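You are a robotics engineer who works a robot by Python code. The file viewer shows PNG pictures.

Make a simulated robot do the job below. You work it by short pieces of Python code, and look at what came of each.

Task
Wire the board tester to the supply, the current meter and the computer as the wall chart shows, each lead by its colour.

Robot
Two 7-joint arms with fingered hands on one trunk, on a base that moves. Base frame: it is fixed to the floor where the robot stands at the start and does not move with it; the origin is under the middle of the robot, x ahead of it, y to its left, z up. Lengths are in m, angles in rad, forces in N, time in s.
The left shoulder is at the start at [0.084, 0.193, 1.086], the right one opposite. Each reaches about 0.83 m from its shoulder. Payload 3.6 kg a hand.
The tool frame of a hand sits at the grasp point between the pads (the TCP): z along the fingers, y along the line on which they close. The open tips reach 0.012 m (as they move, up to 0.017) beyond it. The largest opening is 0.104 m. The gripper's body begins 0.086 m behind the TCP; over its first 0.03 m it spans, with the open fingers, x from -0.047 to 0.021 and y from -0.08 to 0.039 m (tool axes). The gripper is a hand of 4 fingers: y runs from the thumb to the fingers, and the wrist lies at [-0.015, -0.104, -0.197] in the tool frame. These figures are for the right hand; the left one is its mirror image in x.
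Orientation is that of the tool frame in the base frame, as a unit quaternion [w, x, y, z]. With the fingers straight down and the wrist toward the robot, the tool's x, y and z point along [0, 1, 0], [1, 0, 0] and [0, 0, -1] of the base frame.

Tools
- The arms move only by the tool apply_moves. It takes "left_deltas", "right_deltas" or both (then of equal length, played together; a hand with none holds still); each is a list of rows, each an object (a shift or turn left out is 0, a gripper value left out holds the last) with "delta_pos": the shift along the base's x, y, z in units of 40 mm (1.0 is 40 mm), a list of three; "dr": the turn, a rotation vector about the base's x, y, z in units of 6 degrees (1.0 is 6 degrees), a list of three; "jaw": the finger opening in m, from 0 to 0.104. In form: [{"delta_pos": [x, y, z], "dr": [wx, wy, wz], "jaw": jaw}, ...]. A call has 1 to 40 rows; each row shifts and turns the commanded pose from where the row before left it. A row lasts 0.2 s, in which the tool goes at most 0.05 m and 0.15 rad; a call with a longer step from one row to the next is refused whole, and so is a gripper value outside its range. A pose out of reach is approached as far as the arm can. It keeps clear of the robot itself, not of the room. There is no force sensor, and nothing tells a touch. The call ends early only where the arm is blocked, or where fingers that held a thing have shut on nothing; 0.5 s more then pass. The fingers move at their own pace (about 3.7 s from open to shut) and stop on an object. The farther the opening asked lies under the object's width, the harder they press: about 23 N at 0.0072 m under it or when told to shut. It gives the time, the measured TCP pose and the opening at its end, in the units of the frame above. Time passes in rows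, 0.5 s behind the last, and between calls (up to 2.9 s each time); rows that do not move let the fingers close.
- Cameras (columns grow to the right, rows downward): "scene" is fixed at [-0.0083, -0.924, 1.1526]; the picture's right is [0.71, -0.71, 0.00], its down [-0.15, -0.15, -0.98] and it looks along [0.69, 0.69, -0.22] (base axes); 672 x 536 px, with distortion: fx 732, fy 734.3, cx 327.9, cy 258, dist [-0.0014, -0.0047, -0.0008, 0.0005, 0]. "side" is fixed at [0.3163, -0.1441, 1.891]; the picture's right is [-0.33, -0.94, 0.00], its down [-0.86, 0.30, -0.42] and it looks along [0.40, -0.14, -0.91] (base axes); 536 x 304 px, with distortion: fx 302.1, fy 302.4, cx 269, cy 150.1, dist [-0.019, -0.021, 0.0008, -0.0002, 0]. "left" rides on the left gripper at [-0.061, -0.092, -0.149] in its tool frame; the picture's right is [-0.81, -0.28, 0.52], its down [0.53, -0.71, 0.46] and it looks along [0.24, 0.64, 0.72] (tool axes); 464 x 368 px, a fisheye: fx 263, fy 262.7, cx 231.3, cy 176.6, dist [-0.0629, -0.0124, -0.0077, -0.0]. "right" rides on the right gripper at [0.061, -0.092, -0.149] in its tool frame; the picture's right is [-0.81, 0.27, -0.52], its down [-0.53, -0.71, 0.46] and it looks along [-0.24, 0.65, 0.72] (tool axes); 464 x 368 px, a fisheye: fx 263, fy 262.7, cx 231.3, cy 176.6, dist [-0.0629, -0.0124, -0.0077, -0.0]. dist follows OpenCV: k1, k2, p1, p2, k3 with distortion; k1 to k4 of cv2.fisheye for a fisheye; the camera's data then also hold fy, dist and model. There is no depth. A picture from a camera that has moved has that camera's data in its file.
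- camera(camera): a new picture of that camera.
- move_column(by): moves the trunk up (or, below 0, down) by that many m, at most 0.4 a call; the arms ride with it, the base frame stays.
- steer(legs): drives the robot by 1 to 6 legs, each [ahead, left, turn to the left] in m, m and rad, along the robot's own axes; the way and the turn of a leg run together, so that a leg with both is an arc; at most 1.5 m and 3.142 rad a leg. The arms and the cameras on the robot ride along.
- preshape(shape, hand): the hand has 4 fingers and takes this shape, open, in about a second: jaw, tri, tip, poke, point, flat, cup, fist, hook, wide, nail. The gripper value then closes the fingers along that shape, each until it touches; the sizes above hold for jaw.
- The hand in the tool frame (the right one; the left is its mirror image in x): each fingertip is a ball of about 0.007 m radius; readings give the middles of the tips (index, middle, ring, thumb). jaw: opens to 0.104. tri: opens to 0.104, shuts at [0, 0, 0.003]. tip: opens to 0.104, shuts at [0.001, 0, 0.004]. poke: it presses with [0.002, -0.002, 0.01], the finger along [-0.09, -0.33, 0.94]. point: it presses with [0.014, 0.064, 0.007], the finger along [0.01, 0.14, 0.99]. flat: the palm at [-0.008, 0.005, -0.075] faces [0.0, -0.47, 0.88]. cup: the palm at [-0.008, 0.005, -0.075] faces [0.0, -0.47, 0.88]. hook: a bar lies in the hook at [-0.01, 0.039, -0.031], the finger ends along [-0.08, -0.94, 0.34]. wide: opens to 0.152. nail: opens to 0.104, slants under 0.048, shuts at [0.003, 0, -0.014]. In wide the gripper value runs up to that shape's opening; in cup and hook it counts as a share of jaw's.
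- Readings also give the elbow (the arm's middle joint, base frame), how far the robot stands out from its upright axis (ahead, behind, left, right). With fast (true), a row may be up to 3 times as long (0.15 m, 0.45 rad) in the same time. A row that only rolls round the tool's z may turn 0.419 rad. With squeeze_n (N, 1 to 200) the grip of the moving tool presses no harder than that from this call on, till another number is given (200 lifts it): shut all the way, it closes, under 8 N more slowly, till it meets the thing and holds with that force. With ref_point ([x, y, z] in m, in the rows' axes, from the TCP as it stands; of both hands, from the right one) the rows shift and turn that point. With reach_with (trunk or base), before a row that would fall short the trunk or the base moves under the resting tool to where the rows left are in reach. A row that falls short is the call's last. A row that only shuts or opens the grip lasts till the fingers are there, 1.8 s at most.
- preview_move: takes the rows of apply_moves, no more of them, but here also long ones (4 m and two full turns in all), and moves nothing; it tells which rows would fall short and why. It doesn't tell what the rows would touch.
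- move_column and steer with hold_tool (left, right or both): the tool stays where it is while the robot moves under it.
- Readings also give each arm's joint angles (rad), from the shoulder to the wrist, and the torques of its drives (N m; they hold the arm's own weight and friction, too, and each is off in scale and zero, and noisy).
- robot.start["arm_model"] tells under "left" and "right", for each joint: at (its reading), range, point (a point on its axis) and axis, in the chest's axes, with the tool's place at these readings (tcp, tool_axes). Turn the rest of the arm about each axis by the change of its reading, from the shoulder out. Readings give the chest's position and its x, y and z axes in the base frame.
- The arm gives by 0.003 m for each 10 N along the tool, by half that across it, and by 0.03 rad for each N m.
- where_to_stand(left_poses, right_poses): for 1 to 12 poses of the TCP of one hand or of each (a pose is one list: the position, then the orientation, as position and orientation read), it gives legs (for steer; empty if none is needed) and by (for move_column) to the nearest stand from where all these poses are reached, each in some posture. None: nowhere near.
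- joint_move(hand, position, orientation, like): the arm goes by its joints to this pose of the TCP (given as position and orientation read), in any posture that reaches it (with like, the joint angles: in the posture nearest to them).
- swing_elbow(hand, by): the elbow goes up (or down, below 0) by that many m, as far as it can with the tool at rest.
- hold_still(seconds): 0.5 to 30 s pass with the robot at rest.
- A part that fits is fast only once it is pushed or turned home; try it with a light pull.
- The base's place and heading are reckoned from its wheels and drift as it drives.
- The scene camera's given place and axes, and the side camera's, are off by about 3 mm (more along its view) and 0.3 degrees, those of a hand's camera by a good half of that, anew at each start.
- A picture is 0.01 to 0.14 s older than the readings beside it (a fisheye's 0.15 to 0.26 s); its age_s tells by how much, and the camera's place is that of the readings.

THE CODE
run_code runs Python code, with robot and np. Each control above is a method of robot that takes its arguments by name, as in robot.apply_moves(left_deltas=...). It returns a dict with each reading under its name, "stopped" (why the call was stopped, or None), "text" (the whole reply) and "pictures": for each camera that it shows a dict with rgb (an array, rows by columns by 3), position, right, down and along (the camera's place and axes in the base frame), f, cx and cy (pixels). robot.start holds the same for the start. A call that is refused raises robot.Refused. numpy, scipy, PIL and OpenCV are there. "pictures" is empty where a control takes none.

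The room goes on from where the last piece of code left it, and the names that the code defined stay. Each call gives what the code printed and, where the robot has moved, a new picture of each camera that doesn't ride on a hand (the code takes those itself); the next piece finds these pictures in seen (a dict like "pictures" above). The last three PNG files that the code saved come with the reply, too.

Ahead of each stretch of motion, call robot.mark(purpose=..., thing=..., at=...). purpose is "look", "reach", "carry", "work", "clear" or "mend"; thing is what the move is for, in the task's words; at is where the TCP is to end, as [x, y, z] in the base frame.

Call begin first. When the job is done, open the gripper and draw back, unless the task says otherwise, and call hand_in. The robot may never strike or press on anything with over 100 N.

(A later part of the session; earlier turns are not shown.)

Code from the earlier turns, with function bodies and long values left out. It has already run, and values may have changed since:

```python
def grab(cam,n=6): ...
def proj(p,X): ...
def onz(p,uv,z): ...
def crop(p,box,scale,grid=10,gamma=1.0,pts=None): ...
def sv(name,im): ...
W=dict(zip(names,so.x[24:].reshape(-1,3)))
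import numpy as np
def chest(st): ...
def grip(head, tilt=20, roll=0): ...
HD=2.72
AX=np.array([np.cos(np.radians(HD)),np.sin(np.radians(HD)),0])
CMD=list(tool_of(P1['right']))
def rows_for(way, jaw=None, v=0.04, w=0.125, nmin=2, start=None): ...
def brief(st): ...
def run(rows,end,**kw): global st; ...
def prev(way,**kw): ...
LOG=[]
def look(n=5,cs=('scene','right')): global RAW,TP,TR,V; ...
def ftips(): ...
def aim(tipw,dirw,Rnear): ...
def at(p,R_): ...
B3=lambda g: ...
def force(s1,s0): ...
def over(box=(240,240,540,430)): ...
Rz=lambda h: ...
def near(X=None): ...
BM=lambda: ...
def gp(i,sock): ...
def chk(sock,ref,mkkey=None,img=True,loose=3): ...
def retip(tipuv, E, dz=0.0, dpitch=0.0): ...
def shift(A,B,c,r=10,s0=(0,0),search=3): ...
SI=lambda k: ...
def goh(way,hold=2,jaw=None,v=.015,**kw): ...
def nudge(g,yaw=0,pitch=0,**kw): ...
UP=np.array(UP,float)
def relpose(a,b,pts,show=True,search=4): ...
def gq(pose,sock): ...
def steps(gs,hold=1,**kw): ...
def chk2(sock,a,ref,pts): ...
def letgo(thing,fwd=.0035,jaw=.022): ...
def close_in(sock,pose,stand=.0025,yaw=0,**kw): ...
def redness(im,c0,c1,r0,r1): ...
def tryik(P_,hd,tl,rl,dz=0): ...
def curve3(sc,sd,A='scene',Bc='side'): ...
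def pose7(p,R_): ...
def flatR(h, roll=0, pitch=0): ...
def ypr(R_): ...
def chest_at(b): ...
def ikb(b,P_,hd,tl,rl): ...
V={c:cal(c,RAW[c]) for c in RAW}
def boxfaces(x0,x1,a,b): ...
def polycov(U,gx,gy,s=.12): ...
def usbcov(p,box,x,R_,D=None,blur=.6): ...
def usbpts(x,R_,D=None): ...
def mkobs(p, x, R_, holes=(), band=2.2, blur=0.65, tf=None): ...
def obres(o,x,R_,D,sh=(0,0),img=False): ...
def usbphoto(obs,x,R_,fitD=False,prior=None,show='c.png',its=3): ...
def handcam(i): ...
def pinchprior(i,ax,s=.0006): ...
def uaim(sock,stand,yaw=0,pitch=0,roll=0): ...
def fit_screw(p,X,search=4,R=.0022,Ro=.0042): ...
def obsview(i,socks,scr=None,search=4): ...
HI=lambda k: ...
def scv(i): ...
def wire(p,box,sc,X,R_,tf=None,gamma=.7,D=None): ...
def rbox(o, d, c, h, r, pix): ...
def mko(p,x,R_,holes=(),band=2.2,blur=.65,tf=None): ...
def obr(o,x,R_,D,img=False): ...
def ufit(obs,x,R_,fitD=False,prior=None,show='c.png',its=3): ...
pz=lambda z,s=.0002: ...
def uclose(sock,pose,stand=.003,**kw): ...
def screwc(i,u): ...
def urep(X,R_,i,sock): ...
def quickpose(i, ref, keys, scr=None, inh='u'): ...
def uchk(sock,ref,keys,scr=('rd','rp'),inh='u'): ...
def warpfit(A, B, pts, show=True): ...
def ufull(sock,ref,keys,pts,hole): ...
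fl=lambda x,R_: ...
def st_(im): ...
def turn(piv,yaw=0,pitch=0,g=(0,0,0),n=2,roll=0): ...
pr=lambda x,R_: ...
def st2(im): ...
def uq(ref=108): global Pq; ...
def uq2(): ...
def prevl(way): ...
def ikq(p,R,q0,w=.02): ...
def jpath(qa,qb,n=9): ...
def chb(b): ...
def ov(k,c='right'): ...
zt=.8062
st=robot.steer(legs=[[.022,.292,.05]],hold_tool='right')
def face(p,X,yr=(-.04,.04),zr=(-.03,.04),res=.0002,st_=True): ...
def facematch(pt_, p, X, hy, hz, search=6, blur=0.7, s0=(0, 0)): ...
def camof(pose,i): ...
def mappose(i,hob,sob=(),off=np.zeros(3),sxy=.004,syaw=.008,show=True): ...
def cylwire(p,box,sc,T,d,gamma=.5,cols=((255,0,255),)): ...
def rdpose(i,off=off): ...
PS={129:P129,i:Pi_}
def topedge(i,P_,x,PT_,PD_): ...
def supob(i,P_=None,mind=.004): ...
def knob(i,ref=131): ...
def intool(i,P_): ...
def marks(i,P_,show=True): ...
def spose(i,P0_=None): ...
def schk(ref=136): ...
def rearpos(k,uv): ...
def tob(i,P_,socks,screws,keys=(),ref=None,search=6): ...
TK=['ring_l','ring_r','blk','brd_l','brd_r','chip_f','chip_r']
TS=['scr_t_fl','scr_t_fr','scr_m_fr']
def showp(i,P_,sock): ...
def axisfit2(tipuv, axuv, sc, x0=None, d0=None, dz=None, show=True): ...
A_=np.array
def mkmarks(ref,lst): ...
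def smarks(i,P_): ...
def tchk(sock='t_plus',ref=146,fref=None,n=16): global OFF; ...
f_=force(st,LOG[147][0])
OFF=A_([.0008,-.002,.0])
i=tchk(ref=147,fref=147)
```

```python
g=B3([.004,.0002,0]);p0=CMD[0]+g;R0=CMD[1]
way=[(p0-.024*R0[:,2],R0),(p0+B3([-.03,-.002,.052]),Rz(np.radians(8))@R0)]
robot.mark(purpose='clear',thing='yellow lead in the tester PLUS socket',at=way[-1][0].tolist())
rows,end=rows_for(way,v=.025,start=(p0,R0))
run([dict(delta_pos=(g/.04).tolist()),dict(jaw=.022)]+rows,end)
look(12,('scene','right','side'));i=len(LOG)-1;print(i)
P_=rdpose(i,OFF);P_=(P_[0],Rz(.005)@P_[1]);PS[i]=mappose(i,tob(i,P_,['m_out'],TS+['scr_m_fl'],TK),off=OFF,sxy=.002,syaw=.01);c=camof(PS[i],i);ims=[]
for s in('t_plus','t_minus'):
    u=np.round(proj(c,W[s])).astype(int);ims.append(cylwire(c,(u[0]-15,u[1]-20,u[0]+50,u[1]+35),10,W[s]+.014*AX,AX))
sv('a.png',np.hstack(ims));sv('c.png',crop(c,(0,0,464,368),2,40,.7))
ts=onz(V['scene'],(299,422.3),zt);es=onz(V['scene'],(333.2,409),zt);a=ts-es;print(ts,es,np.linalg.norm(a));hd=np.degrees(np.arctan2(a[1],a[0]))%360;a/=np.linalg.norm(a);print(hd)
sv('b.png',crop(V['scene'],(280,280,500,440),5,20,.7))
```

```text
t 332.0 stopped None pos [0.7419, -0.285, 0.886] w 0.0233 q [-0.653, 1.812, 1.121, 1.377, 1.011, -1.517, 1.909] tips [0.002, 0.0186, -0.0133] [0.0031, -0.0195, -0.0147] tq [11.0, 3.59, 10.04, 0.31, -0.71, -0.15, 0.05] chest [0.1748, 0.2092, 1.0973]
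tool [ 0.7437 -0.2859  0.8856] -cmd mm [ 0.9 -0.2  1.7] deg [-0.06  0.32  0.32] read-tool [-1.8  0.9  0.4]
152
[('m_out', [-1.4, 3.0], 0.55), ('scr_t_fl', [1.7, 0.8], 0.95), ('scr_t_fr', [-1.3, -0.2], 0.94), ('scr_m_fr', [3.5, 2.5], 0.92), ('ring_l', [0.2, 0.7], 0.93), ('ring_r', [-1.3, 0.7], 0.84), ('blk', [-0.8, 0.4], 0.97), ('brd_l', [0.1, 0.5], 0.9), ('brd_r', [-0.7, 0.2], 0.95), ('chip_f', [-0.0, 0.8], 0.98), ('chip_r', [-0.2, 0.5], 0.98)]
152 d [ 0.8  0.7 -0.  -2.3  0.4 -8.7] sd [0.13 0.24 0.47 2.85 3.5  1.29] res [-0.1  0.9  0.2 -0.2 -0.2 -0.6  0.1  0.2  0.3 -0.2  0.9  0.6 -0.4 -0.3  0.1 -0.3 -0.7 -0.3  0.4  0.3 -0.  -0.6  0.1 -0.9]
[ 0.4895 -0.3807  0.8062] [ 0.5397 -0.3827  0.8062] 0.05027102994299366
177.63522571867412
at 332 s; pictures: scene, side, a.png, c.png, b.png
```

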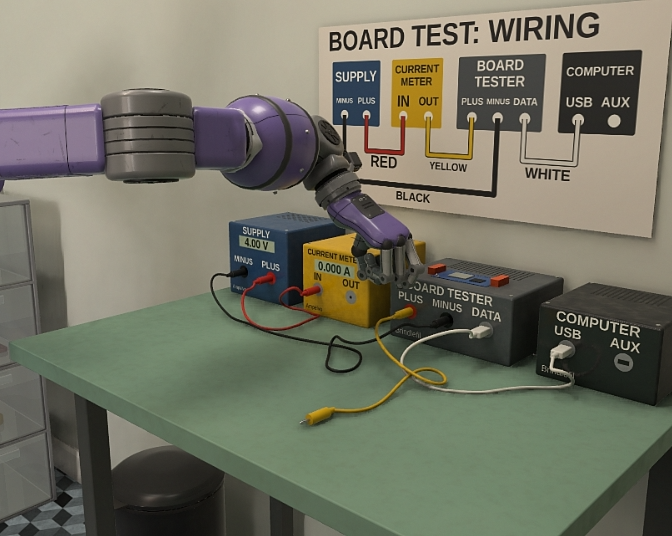

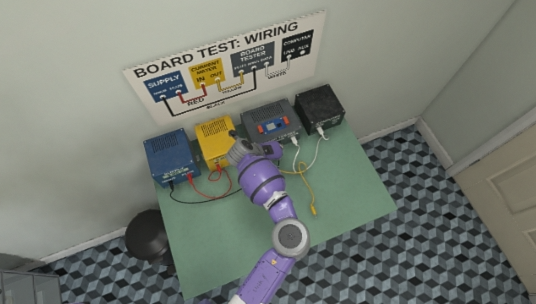

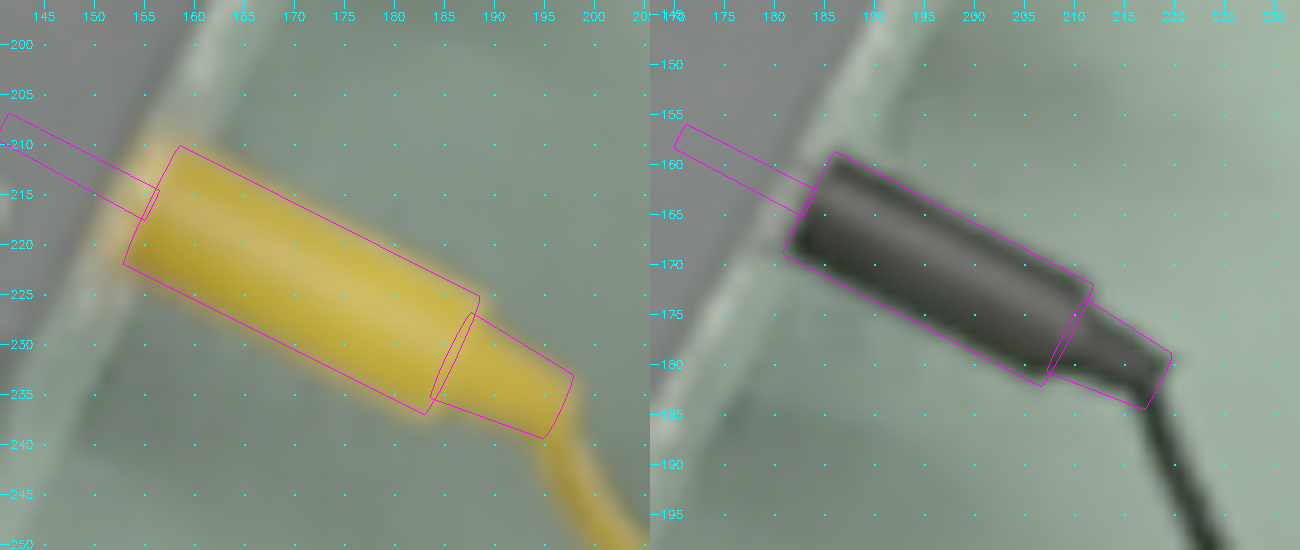

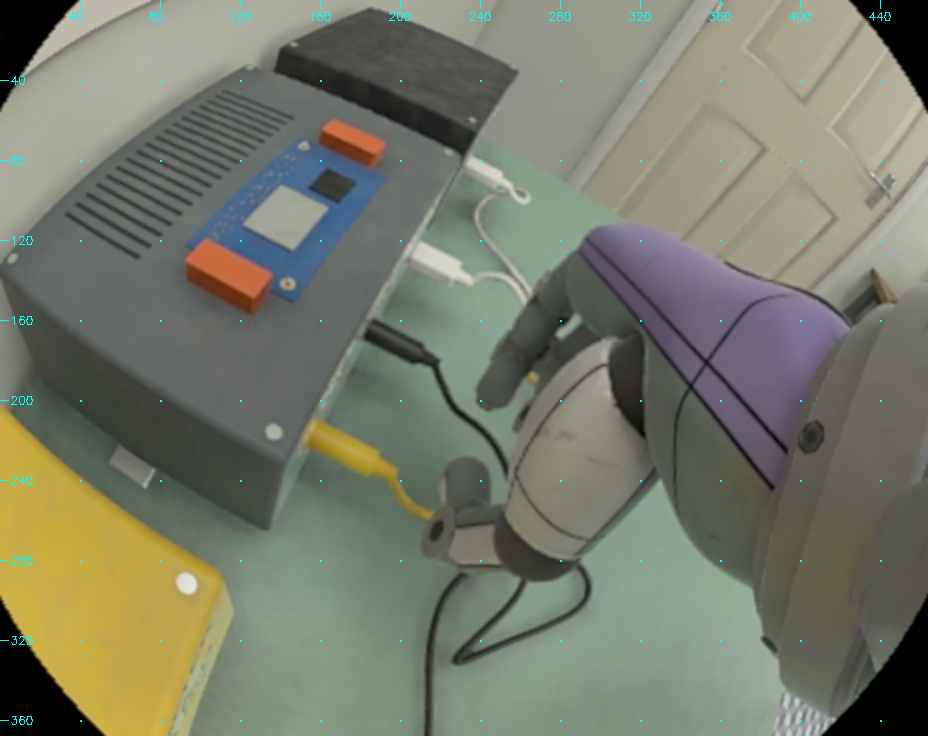

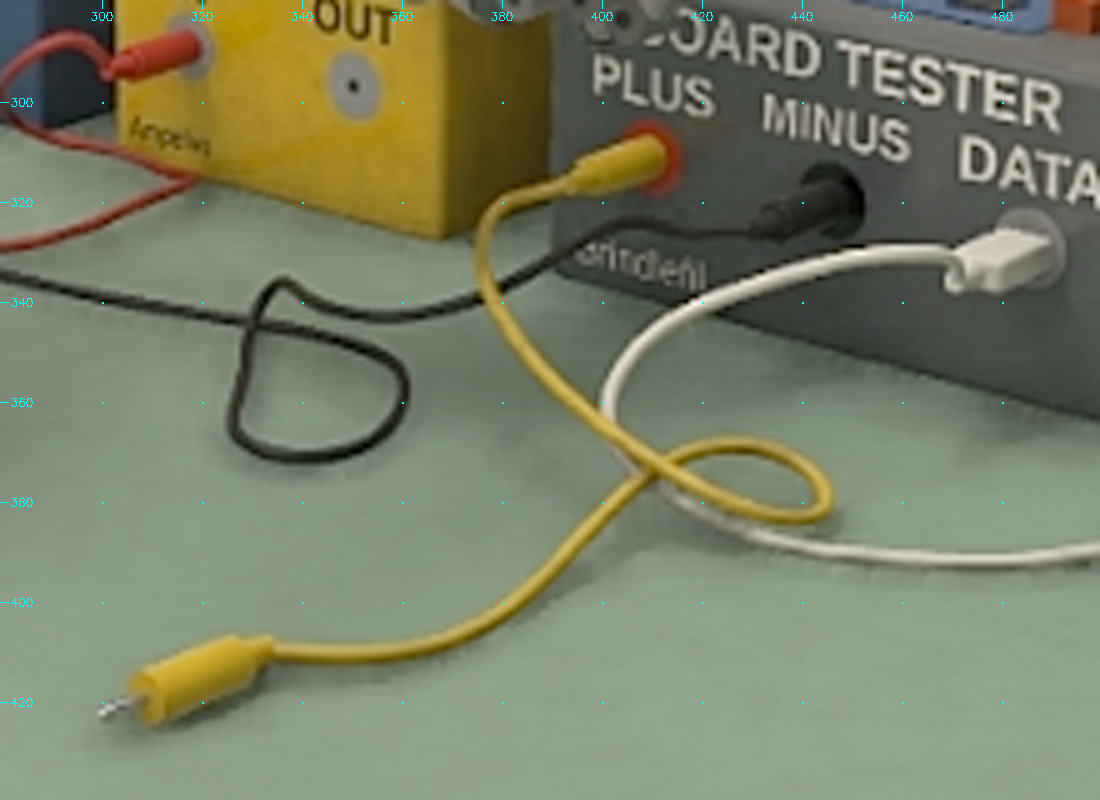

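```python
PT=np.array([.0365,-.0045,-.0066]);PD=np.array([.981,-.09,.17]);PD/=np.linalg.norm(PD)
G=ts-.0335*a-[.001,-.0005,0];G[2]=.808;RG=grip(hd,10);print(G)
way=[(np.array([.67,-.315,.897]),grip(55,10)),(np.array([.56,-.37,.875]),grip(135,10)),at(G+[0,0,.028],RG)]
t1=prev(way)
dest=aim(W['m_out']-A_([.002,-.002,0])+B3([-.035,0,.004]),AX,grip(HD-5,11,0))
rows,end=rows_for(way+[at(G,RG),at(G+[0,0,.04],RG),at([.545,-.31,.875],grip(125,10)),at([.62,-.2,.885],grip(55,10)),dest,aim(W['m_out']+.025*AX,AX,grip(HD-5,11,0))],v=.1,w=.25);t2=robot.preview_move(right_deltas=rows)['text'];print(t2)
if t1.startswith('every') and t2.startswith('every'):
    robot.mark(purpose='reach',thing='second plug of the yellow lead',at=at(G,RG)[0].tolist())
    goh(way,hold=1,v=.04)
    look(10);i=len(LOG)-1;print(i)
    sv('a.png',crop(V['right'],(160,190,280,275),9,10,.7));sv('b.png',crop(V['scene'],(280,360,380,440),11,5,.7,proj(V['scene'],ftips()+[.001,-.0005,0])))
```

```text
[ 0.5219 -0.3815  0.808 ]
26 right hand would fall short: row 24, 25 (row 24: joint 5 at its end (1 is at the shoulder); short by 0.009 m and 0.087 rad; no clear posture reaches the last pose from here; it does with the base 0.0 m ahead and -0.1 to the left; it does with the tool turned by [-0.192, -0.175, 0.035] rad about the base axes; with reach_with the robot looks for a place from which the rows are in reach)
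right fingertips at the last pose, as now bent (base frame): [[0.523, -0.36, 0.836], [0.538, -0.384, 0.868], [0.556, -0.387, 0.873], [0.521, -0.398, 0.838]]
right hand would fall short: row 13, 14 (row 13: joint 5 at its end (1 is at the shoulder); short by 0.026 m and 0.244 rad; another posture of the arm reaches the last pose; with reach_with the robot looks for a place from which the rows are in reach)
right fingertips at the last pose, as now bent (base frame): [[0.78, -0.191, 0.847], [0.765, -0.168, 0.879], [0.747, -0.164, 0.884], [0.782, -0.154, 0.848]]
at 332 s; pictures: scene, side
```

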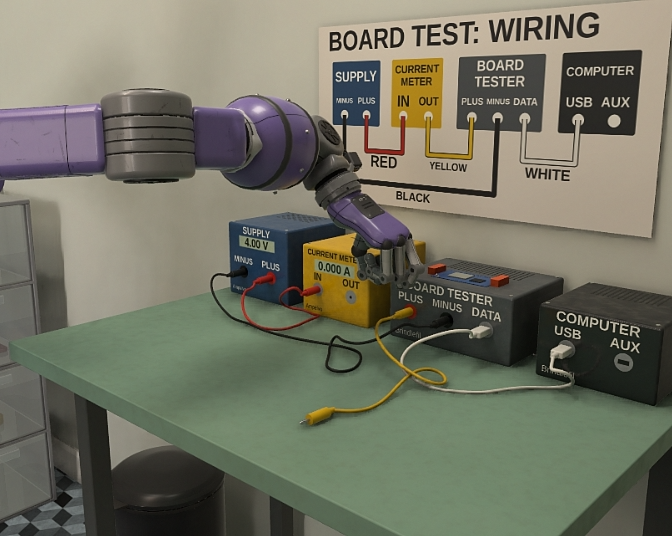

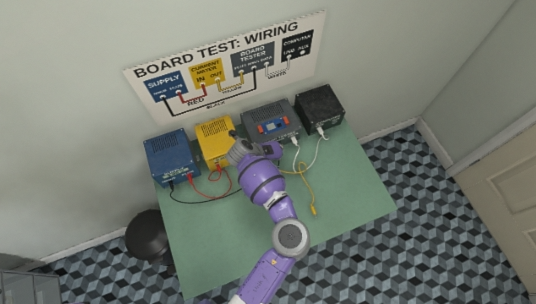

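```python
b0=np.array(st['robot x, y, heading']);ch0=chest(st);qn=np.array(st['right_joint angles'])
for db in([0,0,0],[0,-.1,0],[.005,-.13,0]):
    ch=chb(b0+db);print(db);q=qn.copy()
    for w_ in way+[at(G,RG),at([.545,-.31,.875],grip(125,10)),at([.62,-.2,.885],grip(55,10)),dest,aim(W['m_out']+.02*AX,AX,grip(HD-5,11,0))]:
        q,e,el=ikq(*w_,q);print('  ',np.round(q,2),round(e,3),el)
ch=ch0
for h_,t_ in((165,10),(170,5),(178,0)): print(h_,t_,*ikq(*at(G,grip(h_,t_)),A_([-.3,1.2,1.2,1.0,2.4,-1.7,-1.8])))
```

```text
[0, 0, 0]
   [-0.58  1.29  1.3   1.64  1.17 -1.1   0.78] 0.0 [ 0.269  -0.2833  1.0555]
   [-0.24  1.42  1.    0.77  2.03 -1.68 -1.35] 0.002 [ 0.3135 -0.2762  1.0589]
   [-1.13  1.81  0.83  0.22  2.73 -1.94 -2.37] 0.071 [ 0.4053 -0.237   1.053 ]
   [-1.13  1.8   0.7   0.31  2.84 -1.84 -2.39] 0.105 [ 0.3994 -0.2404  1.0513]
   [-1.13  1.19  1.52  1.36  2.32 -1.2  -1.08] 0.001 [ 0.2318 -0.2858  1.0976]
   [-0.78  1.2   1.34  2.14  0.96 -1.16  1.25] 0.001 [ 0.2374 -0.2852  1.0624]
   [-0.94  1.89  1.32  1.66  0.98 -1.69  2.36] 0.0 [ 0.435  -0.2182  1.0855]
   [-0.96  2.06  1.33  1.35  1.01 -1.61  2.25] 0.0 [ 0.4733 -0.182   1.0831]
[0, -0.1, 0]
   [-0.61  1.34  1.27  1.94  1.03 -1.21  1.14] 0.0 [ 0.2817 -0.3824  1.0615]
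   [-0.17  1.16  1.12  1.42  1.85 -1.6  -0.91] 0.001 [ 0.2579 -0.3747  1.0041]
   [-0.16  1.34  0.76  1.17  2.01 -1.81 -1.71] 0.001 [ 0.3002 -0.3759  1.034 ]
   [-0.14  1.36  0.63  1.14  2.05 -1.73 -1.77] 0.0 [ 0.3043 -0.375   1.0337]
   [-0.2   0.98  1.13  1.79  1.73 -1.46 -0.57] 0.001 [ 0.2157 -0.3629  0.9703]
   [ 0.51  0.83  0.45  2.33  0.56 -1.85  1.04] 0.001 [ 0.3129 -0.3002  0.8833]
   [ 1.21  0.06  0.28  1.71 -0.87 -1.99  1.15] 0.001 [ 0.4459 -0.0454  0.8515]
   [ 1.36  0.08  0.29  1.41 -0.84 -1.87  1.26] 0.0 [ 0.4785 -0.0452  0.8848]
[0.005, -0.13, 0]
   [-0.61  1.36  1.26  2.03  0.99 -1.26  1.25] 0.0 [ 0.2925 -0.4117  1.0636]
   [-0.17  1.11  1.12  1.57  1.83 -1.58 -0.81] 0.001 [ 0.2514 -0.402   0.9934]
   [-0.14  1.26  0.81  1.35  1.97 -1.8  -1.58] 0.0 [ 0.2891 -0.4053  1.0172]
   [-0.13  1.27  0.71  1.32  1.98 -1.73 -1.63] 0.0 [ 0.291  -0.4043  1.0145]
   [-0.15  0.94  1.1   1.91  1.67 -1.47 -0.47] 0.001 [ 0.2173 -0.3864  0.956 ]
   [-0.09  1.41  0.64  2.39  0.81 -1.49  1.65] 0.001 [ 0.3225 -0.4038  1.0463]
   [-0.63  2.25  0.88  1.72  1.3  -1.64  2.73] 0.0 [ 0.504 -0.27   1.143]
   [-0.71  2.38  0.91  1.43  1.32 -1.57  2.58] 0.0 [ 0.5249 -0.2357  1.134 ]
165 10 [ 1.2265  1.2754  0.0134  0.2324  1.2875 -1.9845 -2.1288] 0.0559575144816704 [ 0.3913 -0.2417  1.0313]
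170 5 [ 1.0296  1.2942  0.0776  0.3428  1.4421 -1.975  -2.1837] 0.013833921855354904 [ 0.3768 -0.2477  1.0239]
178 0 [ 0.8322  1.3179  0.1264  0.4503  1.5947 -1.9596 -2.2881] 0.007870000076076349 [ 0.3623 -0.2539  1.0211]
at 332 s; pictures: none, as the robot has not moved
```

```python
robot.mark(purpose='reach',thing='second plug of the yellow lead',at=at(G,RG)[0].tolist())
st=robot.steer(legs=[[-.03,-.106,0]]);brief(st);b1=np.array(st['robot x, y, heading']);print(b1,b1-b0)
R_=Rz(b1[2]-b0[2]);CMD[:]=[np.r_[b1[:2],0]+R_@(CMD[0]-np.r_[b0[:2],0]),R_@CMD[1]]
def synccmd():
    t=robot.preview_move(right_deltas=[dict(delta_pos=[0,0,0])])['text'];F=A_(eval(t.split('(base frame): ')[1].split('\n')[0]));d=(F-CMD[0]-A_(st['right_fingertips'])@CMD[1].T).mean(0);print('cmd off',np.round(d*1e3,1));return d
d=synccmd()
if np.linalg.norm(d)>.001: CMD[0]=CMD[0]+d
way=[(np.array([.675,-.385,.9]),grip(55,10)),(np.array([.565,-.38,.875]),grip(135,10)),at(G+[0,0,.028],RG)]
t1=prev(way)
if t1.startswith('every') and not st['stopped']:
    goh(way,hold=1,v=.04)
    look(10);i=len(LOG)-1;print(i,st['right_elbow'])
    sv('a.png',crop(V['right'],(160,190,280,275),9,10,.7));sv('b.png',crop(V['scene'],(280,360,380,440),11,5,.7,proj(V['scene'],ftips()+[.001,-.0005,0])))
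```

```text
t 333.9 stopped None pos [0.7391, -0.3965, 0.8863] w 0.0233 q [-0.653, 1.813, 1.121, 1.377, 1.011, -1.517, 1.909] tips [0.002, 0.0186, -0.0133] [0.0031, -0.0195, -0.0147] tq [10.6, 3.73, 10.06, 0.02, -0.63, -0.01, 0.05] chest [0.1714, 0.0989, 1.0971]
[0.1077 0.0799 0.254 ] [-0.0012 -0.1121 -0.005 ]
cmd off [0.3 4.6 2.5]
26 every row is in reach
right fingertips at the last pose, as now bent (base frame): [[0.523, -0.36, 0.835], [0.538, -0.383, 0.867], [0.556, -0.387, 0.872], [0.521, -0.398, 0.836]]
t 339.5 stopped None pos [0.5213, -0.3795, 0.8217] w 0.0233 q [-0.394, 1.377, 0.897, 1.229, 2.103, -1.728, -1.705] tips [0.002, 0.0186, -0.0133] [0.0031, -0.0195, -0.0147] tq [3.94, 7.4, 8.97, 0.76, 0.65, -0.2, 0.02] chest [0.1714, 0.0991, 1.0972]
tool [ 0.522  -0.379   0.8202] -cmd mm [-0.5  0.6 -1. ] deg [-0.15 -0.36  0.41] read-tool [-0.7 -0.5  1.5]
153 [0.2968, -0.3894, 1.0538]
at 340 s; pictures: scene, side, a.png, b.png
```

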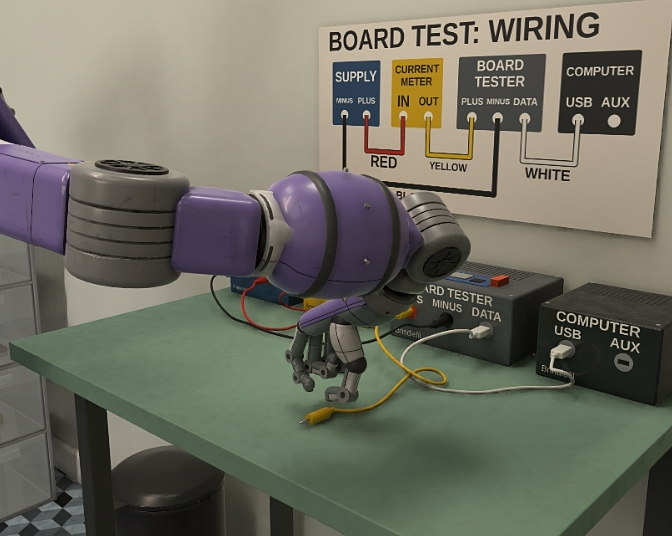

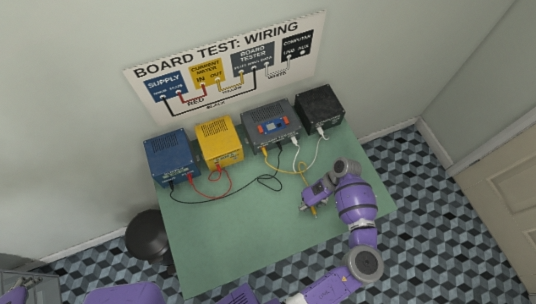

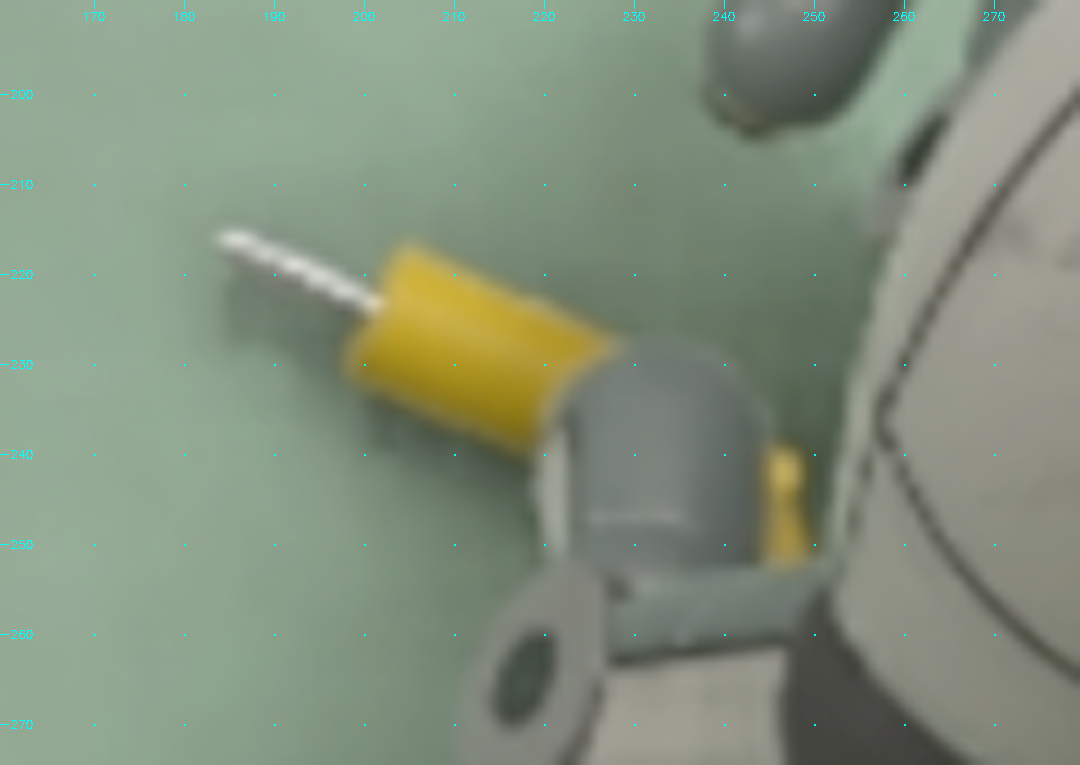

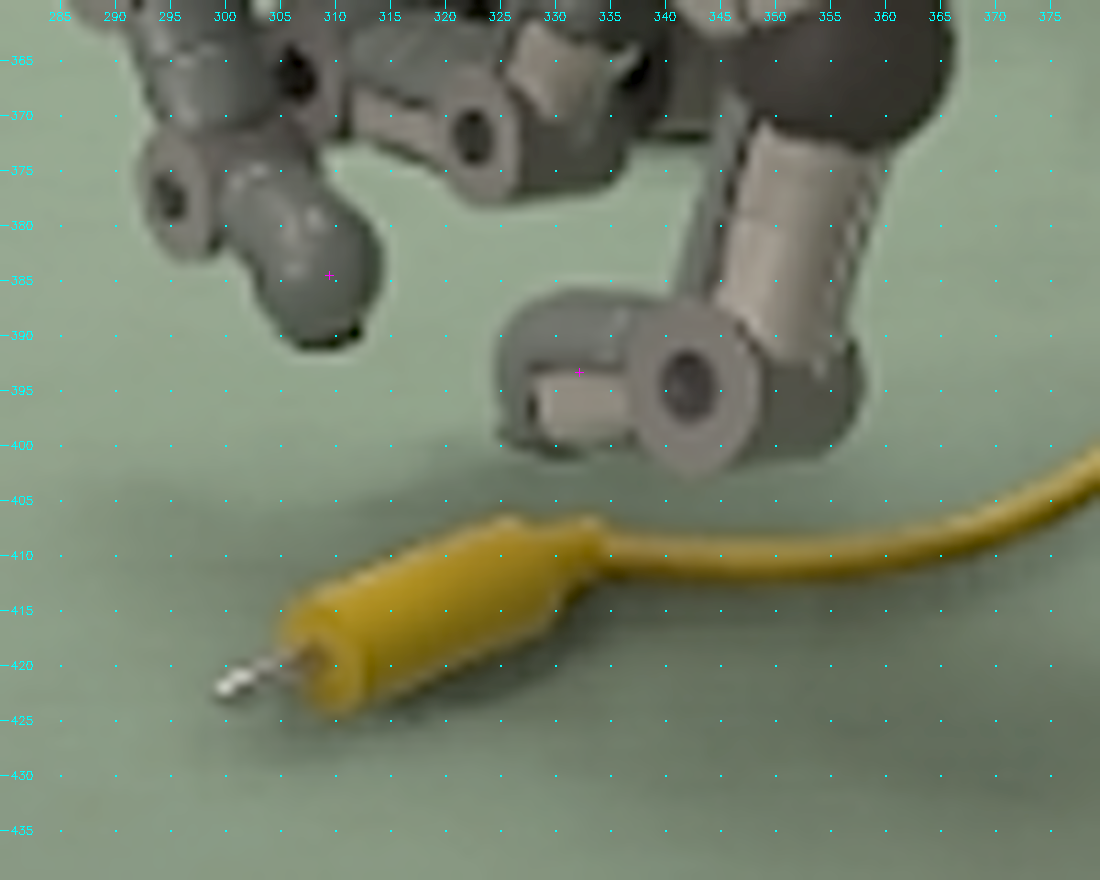

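```python
z=zt
tip=onz(V['right'],(183.2,215.4),z);bf=onz(V['right'],(201.5,223.6),z);br=onz(V['right'],(220.7,232.9),z)
h2=np.degrees(np.arctan2(*(tip-br)[1::-1]))%360;print(tip,bf,br,h2,'map-reading',ts-tip)
hd=(h2*2+177.6)/3;a=np.array([np.cos(np.radians(hd)),np.sin(np.radians(hd)),0])
G=br+a*((tip-br)@a-.0335)+(CMD[0]-TP);G[2]=.8085;RG=grip(hd,10);print(G,hd)
robot.mark(purpose='reach',thing='second plug of the yellow lead',at=at(G,RG)[0].tolist())
goh([at(G+[0,0,.015],RG),at(G,RG)],hold=0,v=.015)
look(8);near();print(ftips(),len(LOG)-1);force(st,LOG[153][0])
```

```text
[ 0.4883 -0.3808  0.8062] [ 0.503  -0.3808  0.8062] [ 0.5189 -0.3815  0.8062] 178.6752474484797 map-reading [0.0012 0.0002 0.    ]
[ 0.5222 -0.3822  0.8085] 178.3168316323198
t 340.7 stopped None pos [0.5223, -0.3793, 0.7932] w 0.0233 q [-0.401, 1.407, 0.778, 1.192, 2.154, -1.651, -1.784] tips [0.002, 0.0186, -0.0133] [0.0031, -0.0195, -0.0147] tq [4.13, 6.69, 9.73, 0.94, 0.5, -0.35, 0.06] chest [0.1715, 0.0991, 1.0972]
tool [ 0.5211 -0.3796  0.7947] -cmd mm [-1.6  0.6  1. ] deg [-0.1  -0.26  0.43] read-tool [ 1.2  0.3 -1.5]
[[ 0.5218 -0.361   0.8081]
 [ 0.5201 -0.3991  0.8097]] 154
push force est [-0.5 -1.1  1.4]
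at 341 s; pictures: scene, side, c.png
```

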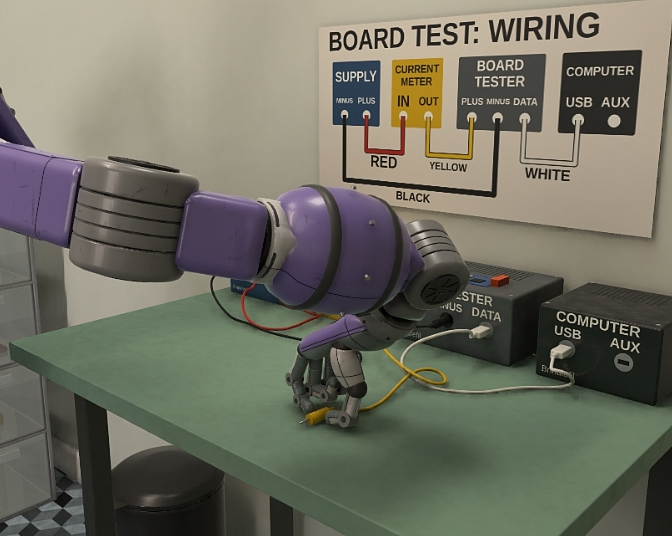

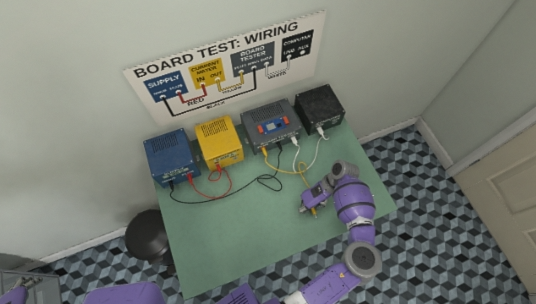

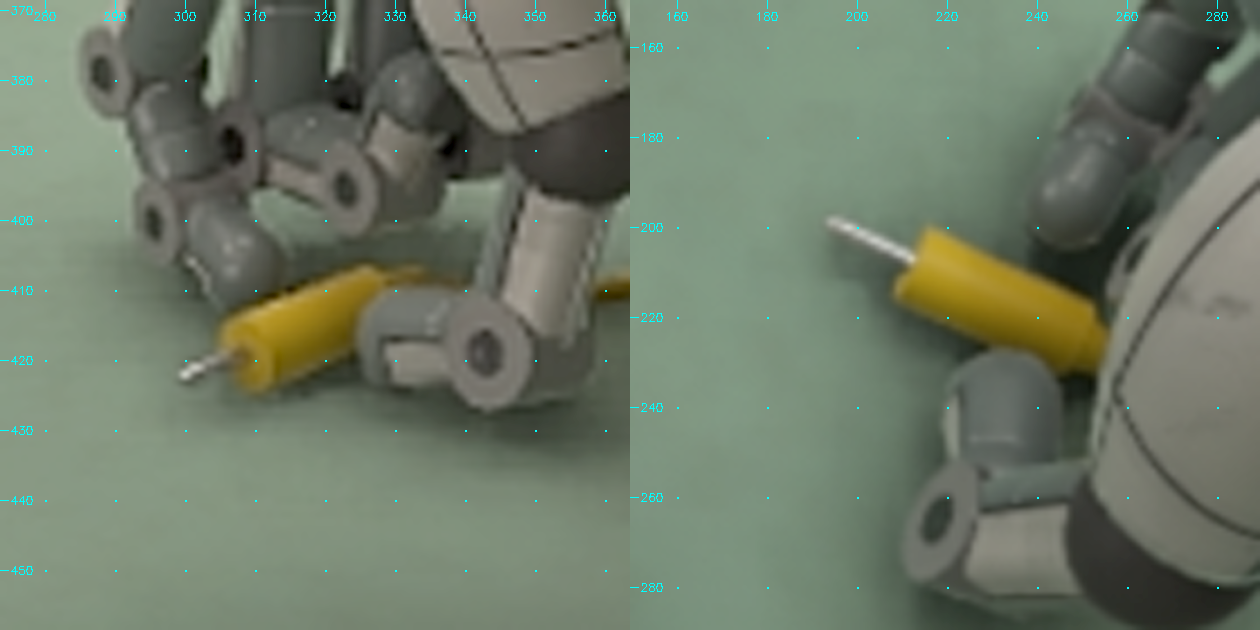

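```python
g=-.001*UP-.0006*a
run([dict(delta_pos=(g/.04).tolist()),dict(jaw=0.0)],[CMD[0]+g,CMD[1]],squeeze_n=5)
OFF=np.array([.0012,-.001,0])
dest=aim(W['m_out']-OFF+B3([-.035,0,.004]),AX,grip(HD-5,11,3))
robot.mark(purpose='carry',thing='yellow lead to the meter OUT socket',at=dest[0].tolist())
run([dict(delta_pos=[0,0,.2])]*3,[CMD[0]+[0,0,.024],CMD[1]])
look(20);near();print(len(LOG)-1)
way=[at([.545,-.325,.868],grip(135,10)),at([.64,-.215,.885],grip(55,10)),dest]
prev(way,v=.03);prevl(way+[aim(W['m_out']+.025*AX,AX,grip(HD-5,11,3))])
sv('a.png',crop(V['scene'],(290,372,362,412),16,5,.6))
```

```text
t 342.3 stopped None pos [0.5219, -0.3798, 0.7925] w 0.0074 q [-0.4, 1.41, 0.771, 1.19, 2.159, -1.646, -1.789] tips [0.0031, 0.0092, -0.0135] [0.0018, -0.013, -0.015] tq [4.16, 6.58, 9.27, 0.86, 0.3, -0.23, 0.04] chest [0.1713, 0.0992, 1.0972]
t 343.3 stopped None pos [0.5222, -0.3789, 0.8168] w 0.0066 q [-0.375, 1.384, 0.86, 1.216, 2.105, -1.721, -1.728] tips [0.0032, 0.0092, -0.0129] [0.0018, -0.013, -0.015] tq [4.49, 7.2, 9.36, 1.29, 0.6, -0.36, 0.06] chest [0.1713, 0.0991, 1.0972]
tool [ 0.5231 -0.3813  0.8152] -cmd mm [-0.2 -1.1 -1.5] deg [-0.2  -0.45  0.41] read-tool [-0.9  2.4  1.6]
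155
27 every row is in reach
right fingertips at the last pose, as now bent (base frame): [[0.721, -0.183, 0.848], [0.702, -0.172, 0.89], [0.684, -0.17, 0.894], [0.719, -0.161, 0.851]]
11 every row is in reach
right fingertips at the last pose, as now bent (base frame): [[0.782, -0.181, 0.844], [0.764, -0.17, 0.886], [0.746, -0.168, 0.891], [0.781, -0.159, 0.847]]
at 343 s; pictures: scene, side, c.png, a.png
```

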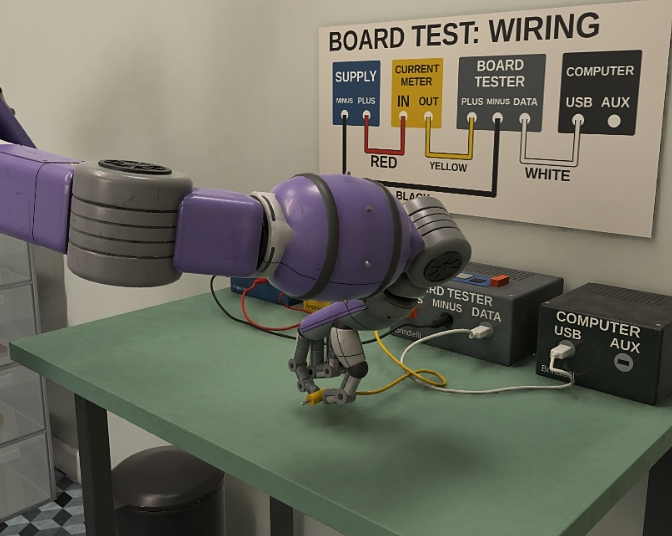

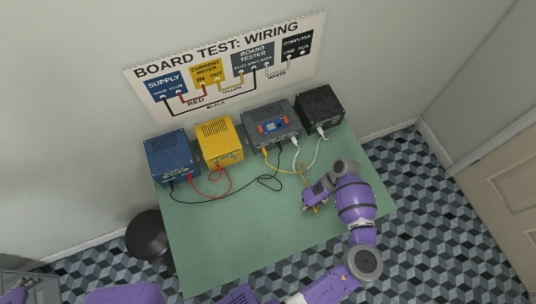

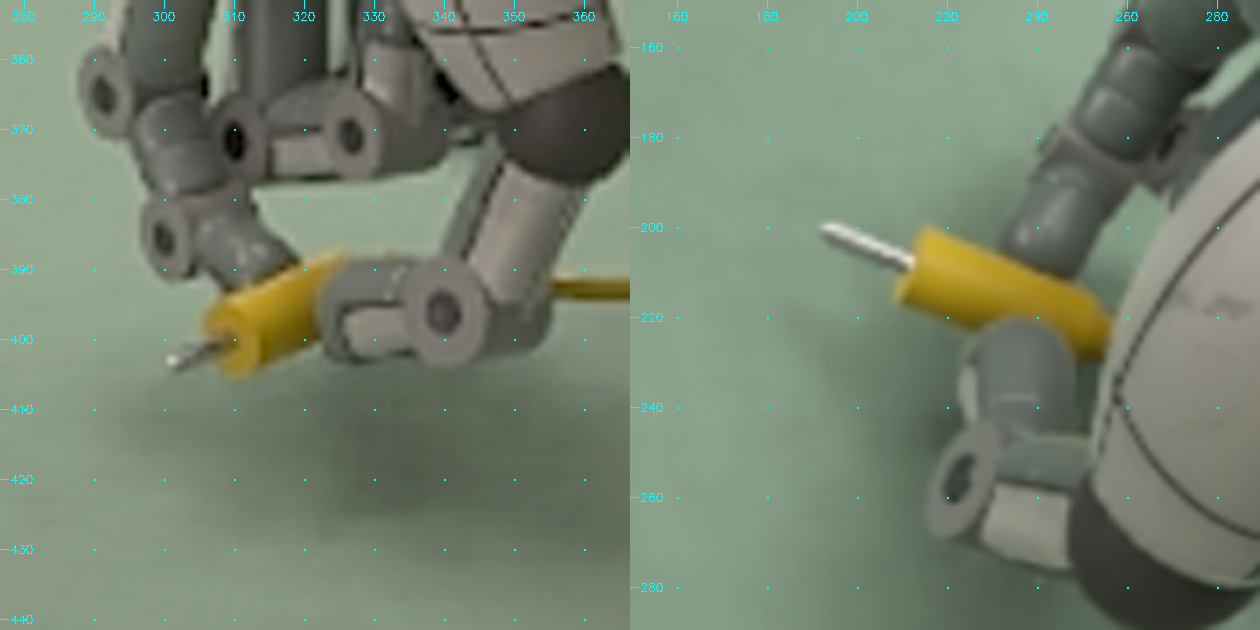

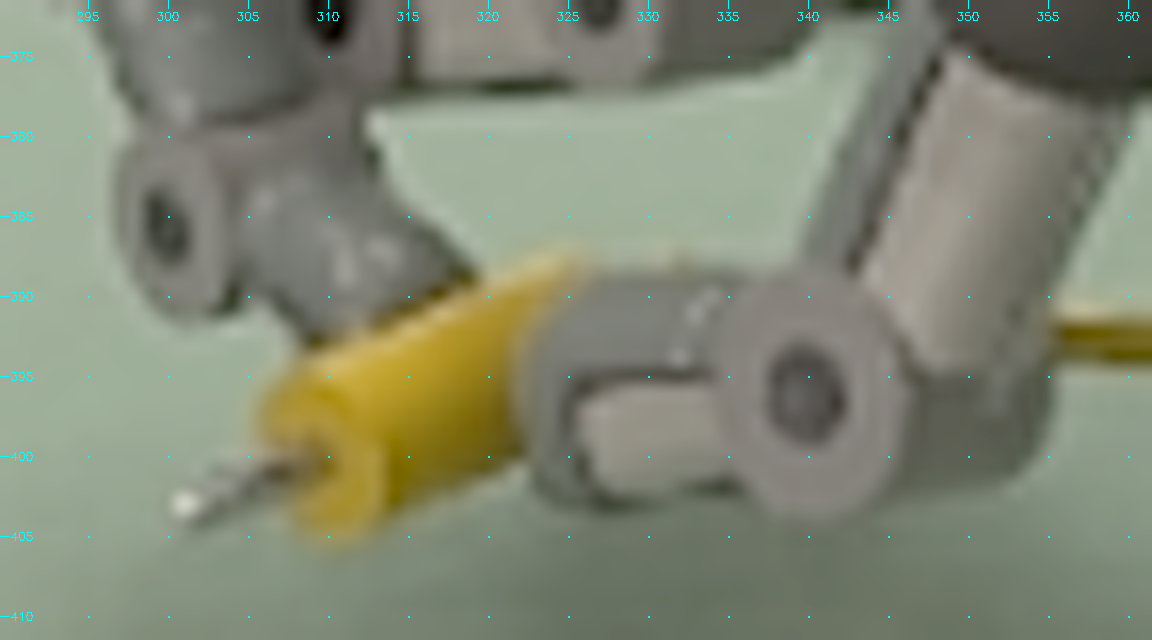

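```python
goh(way,hold=1,v=.03,squeeze_n=8)
look(24,('scene','right','side','left'));i=len(LOG)-1;print(i,st['right_elbow']);over((250,220,500,430));near()
```

```text
t 349.2 stopped None pos [0.7181, -0.1737, 0.8347] w 0.0059 q [-0.744, 2.15, 1.061, 1.689, 1.218, -1.679, 2.618] tips [0.0035, 0.0093, -0.0137] [0.0034, -0.0132, -0.0151] tq [14.41, 1.26, 9.53, -0.06, -0.56, -0.34, 0.01] chest [0.1714, 0.0991, 1.0973]
tool [ 0.7201 -0.1732  0.8351] -cmd mm [ 0.2  0.8 -0.5] deg [-0.1   0.38  0.32] read-tool [-2.  -0.5 -0.4]
156 [0.4817, -0.2741, 1.1179]
at 349 s; pictures: scene, side, a.png, b.png, c.png
```

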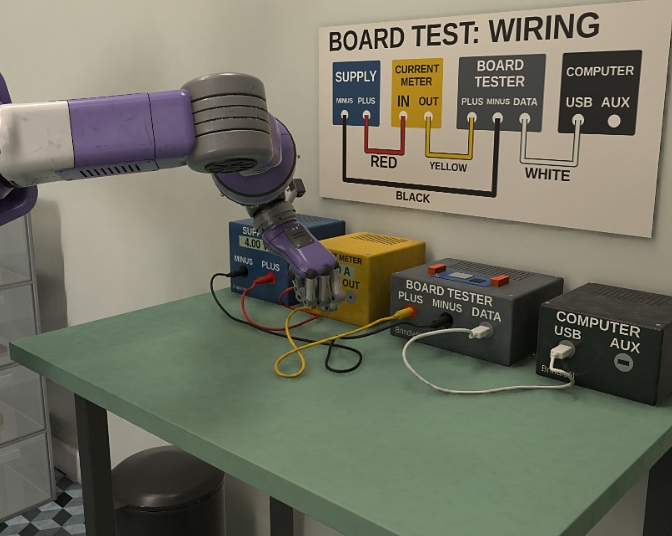

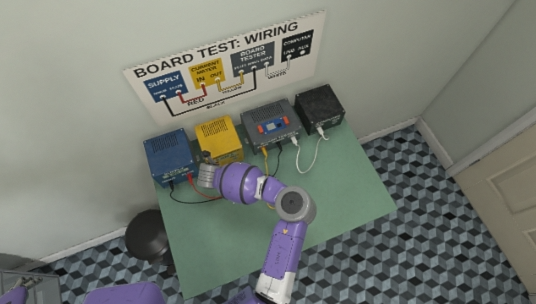

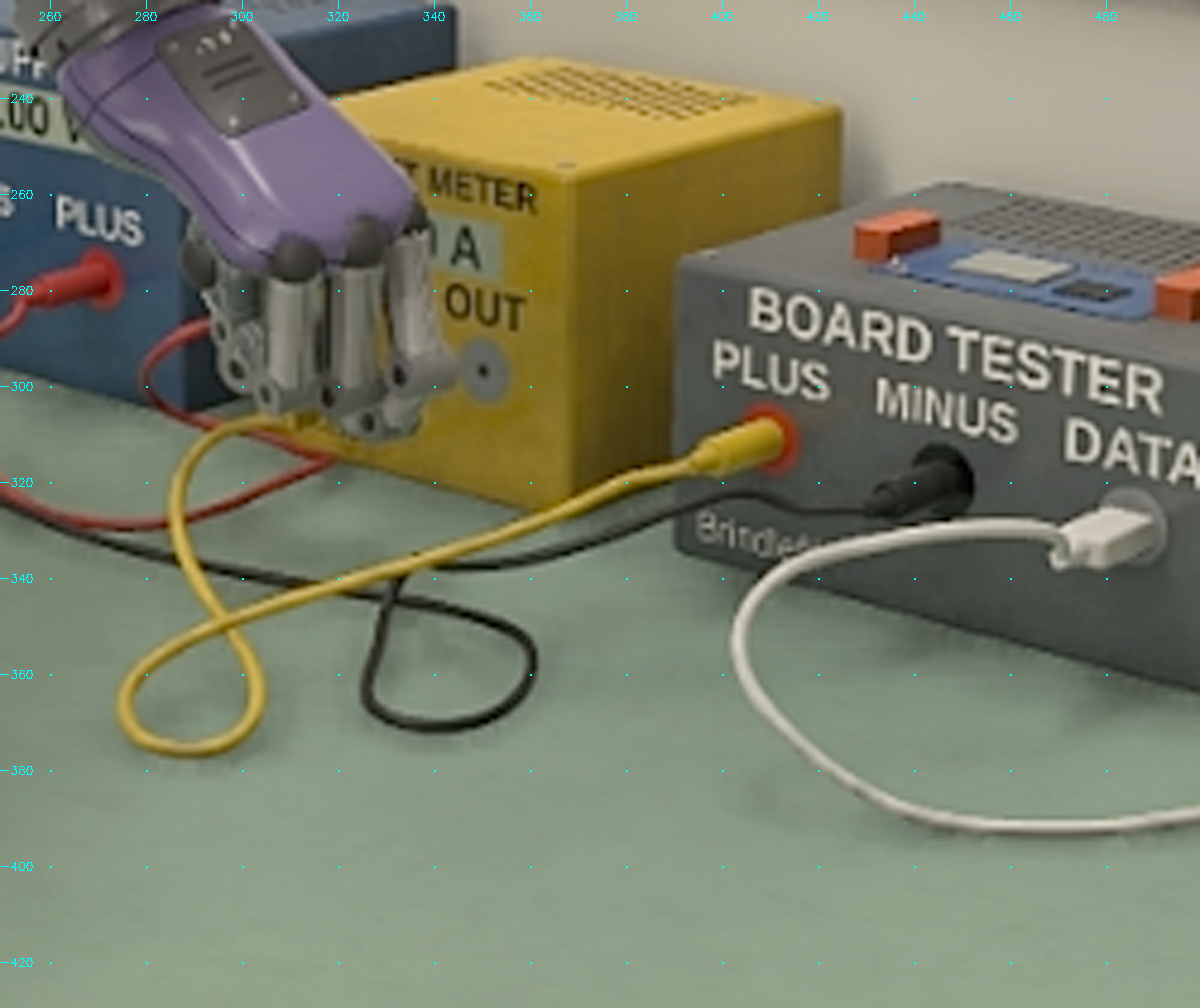

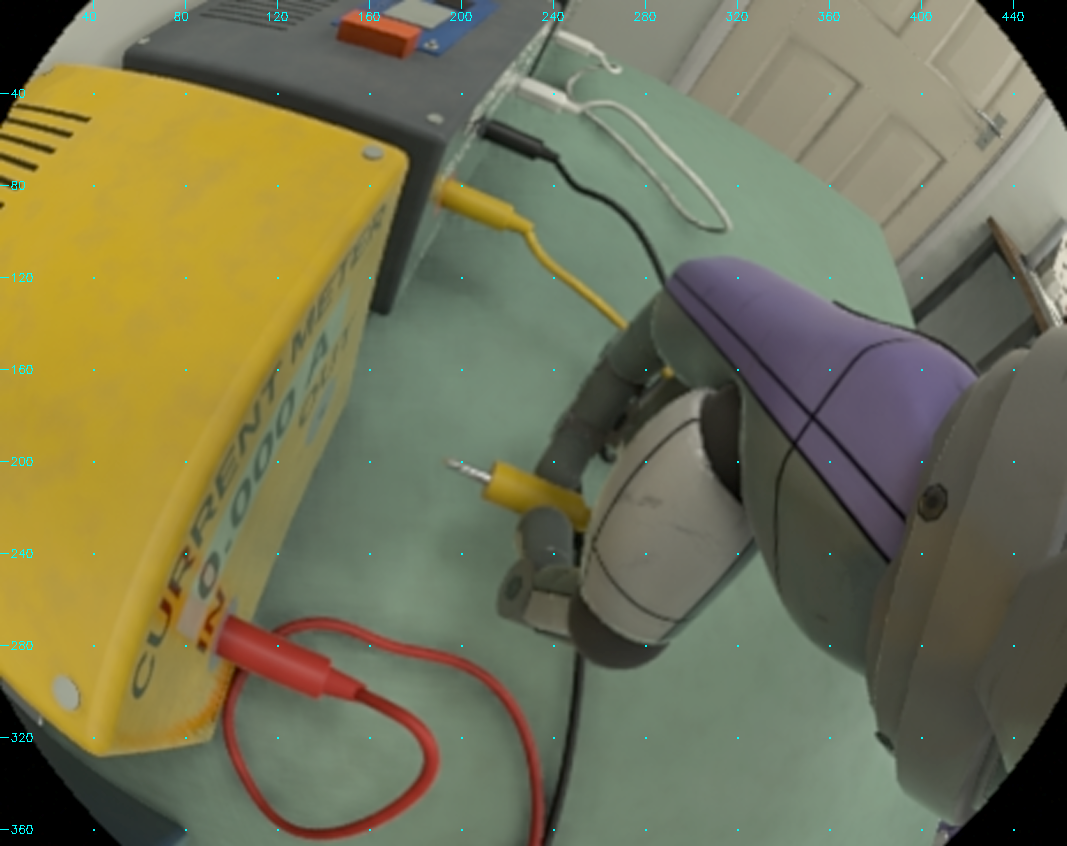

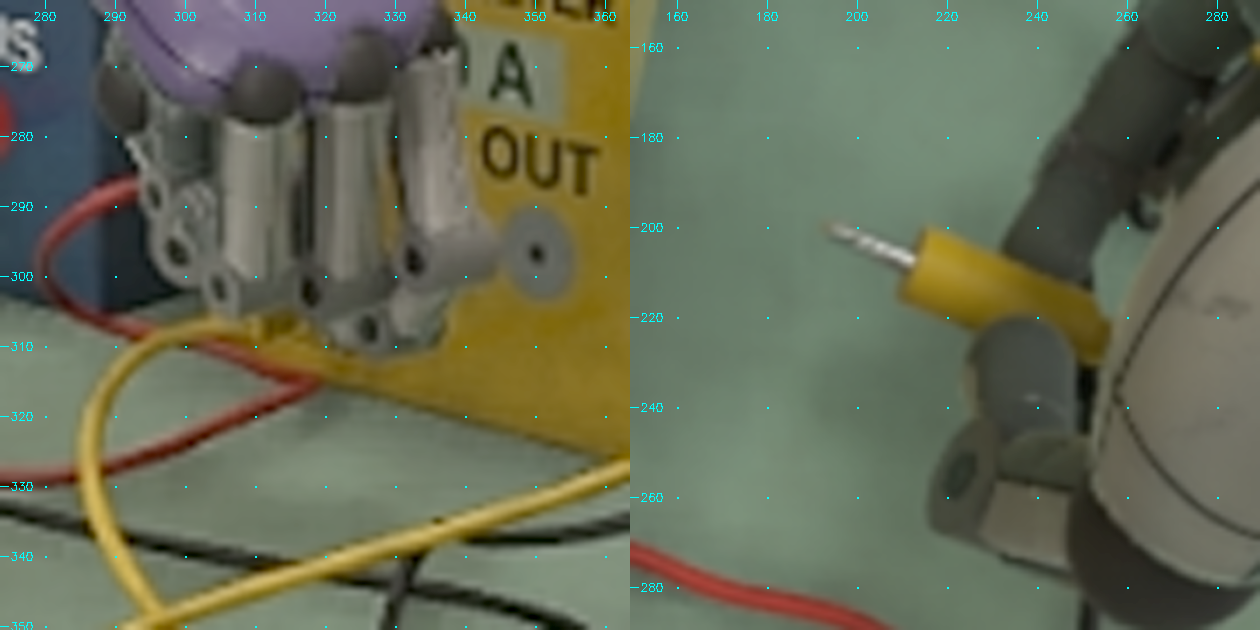

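```python
import inspect
print(len(LOG)-1)
sv('a.png',crop(scv(156),(270,260,390,340),10,10,.6))
sv('b.png',crop(camof(rdpose(156,OFF),156),(0,0,464,368),2.5,50,.7))
```

```text
156
at 349 s; pictures: a.png, b.png
```

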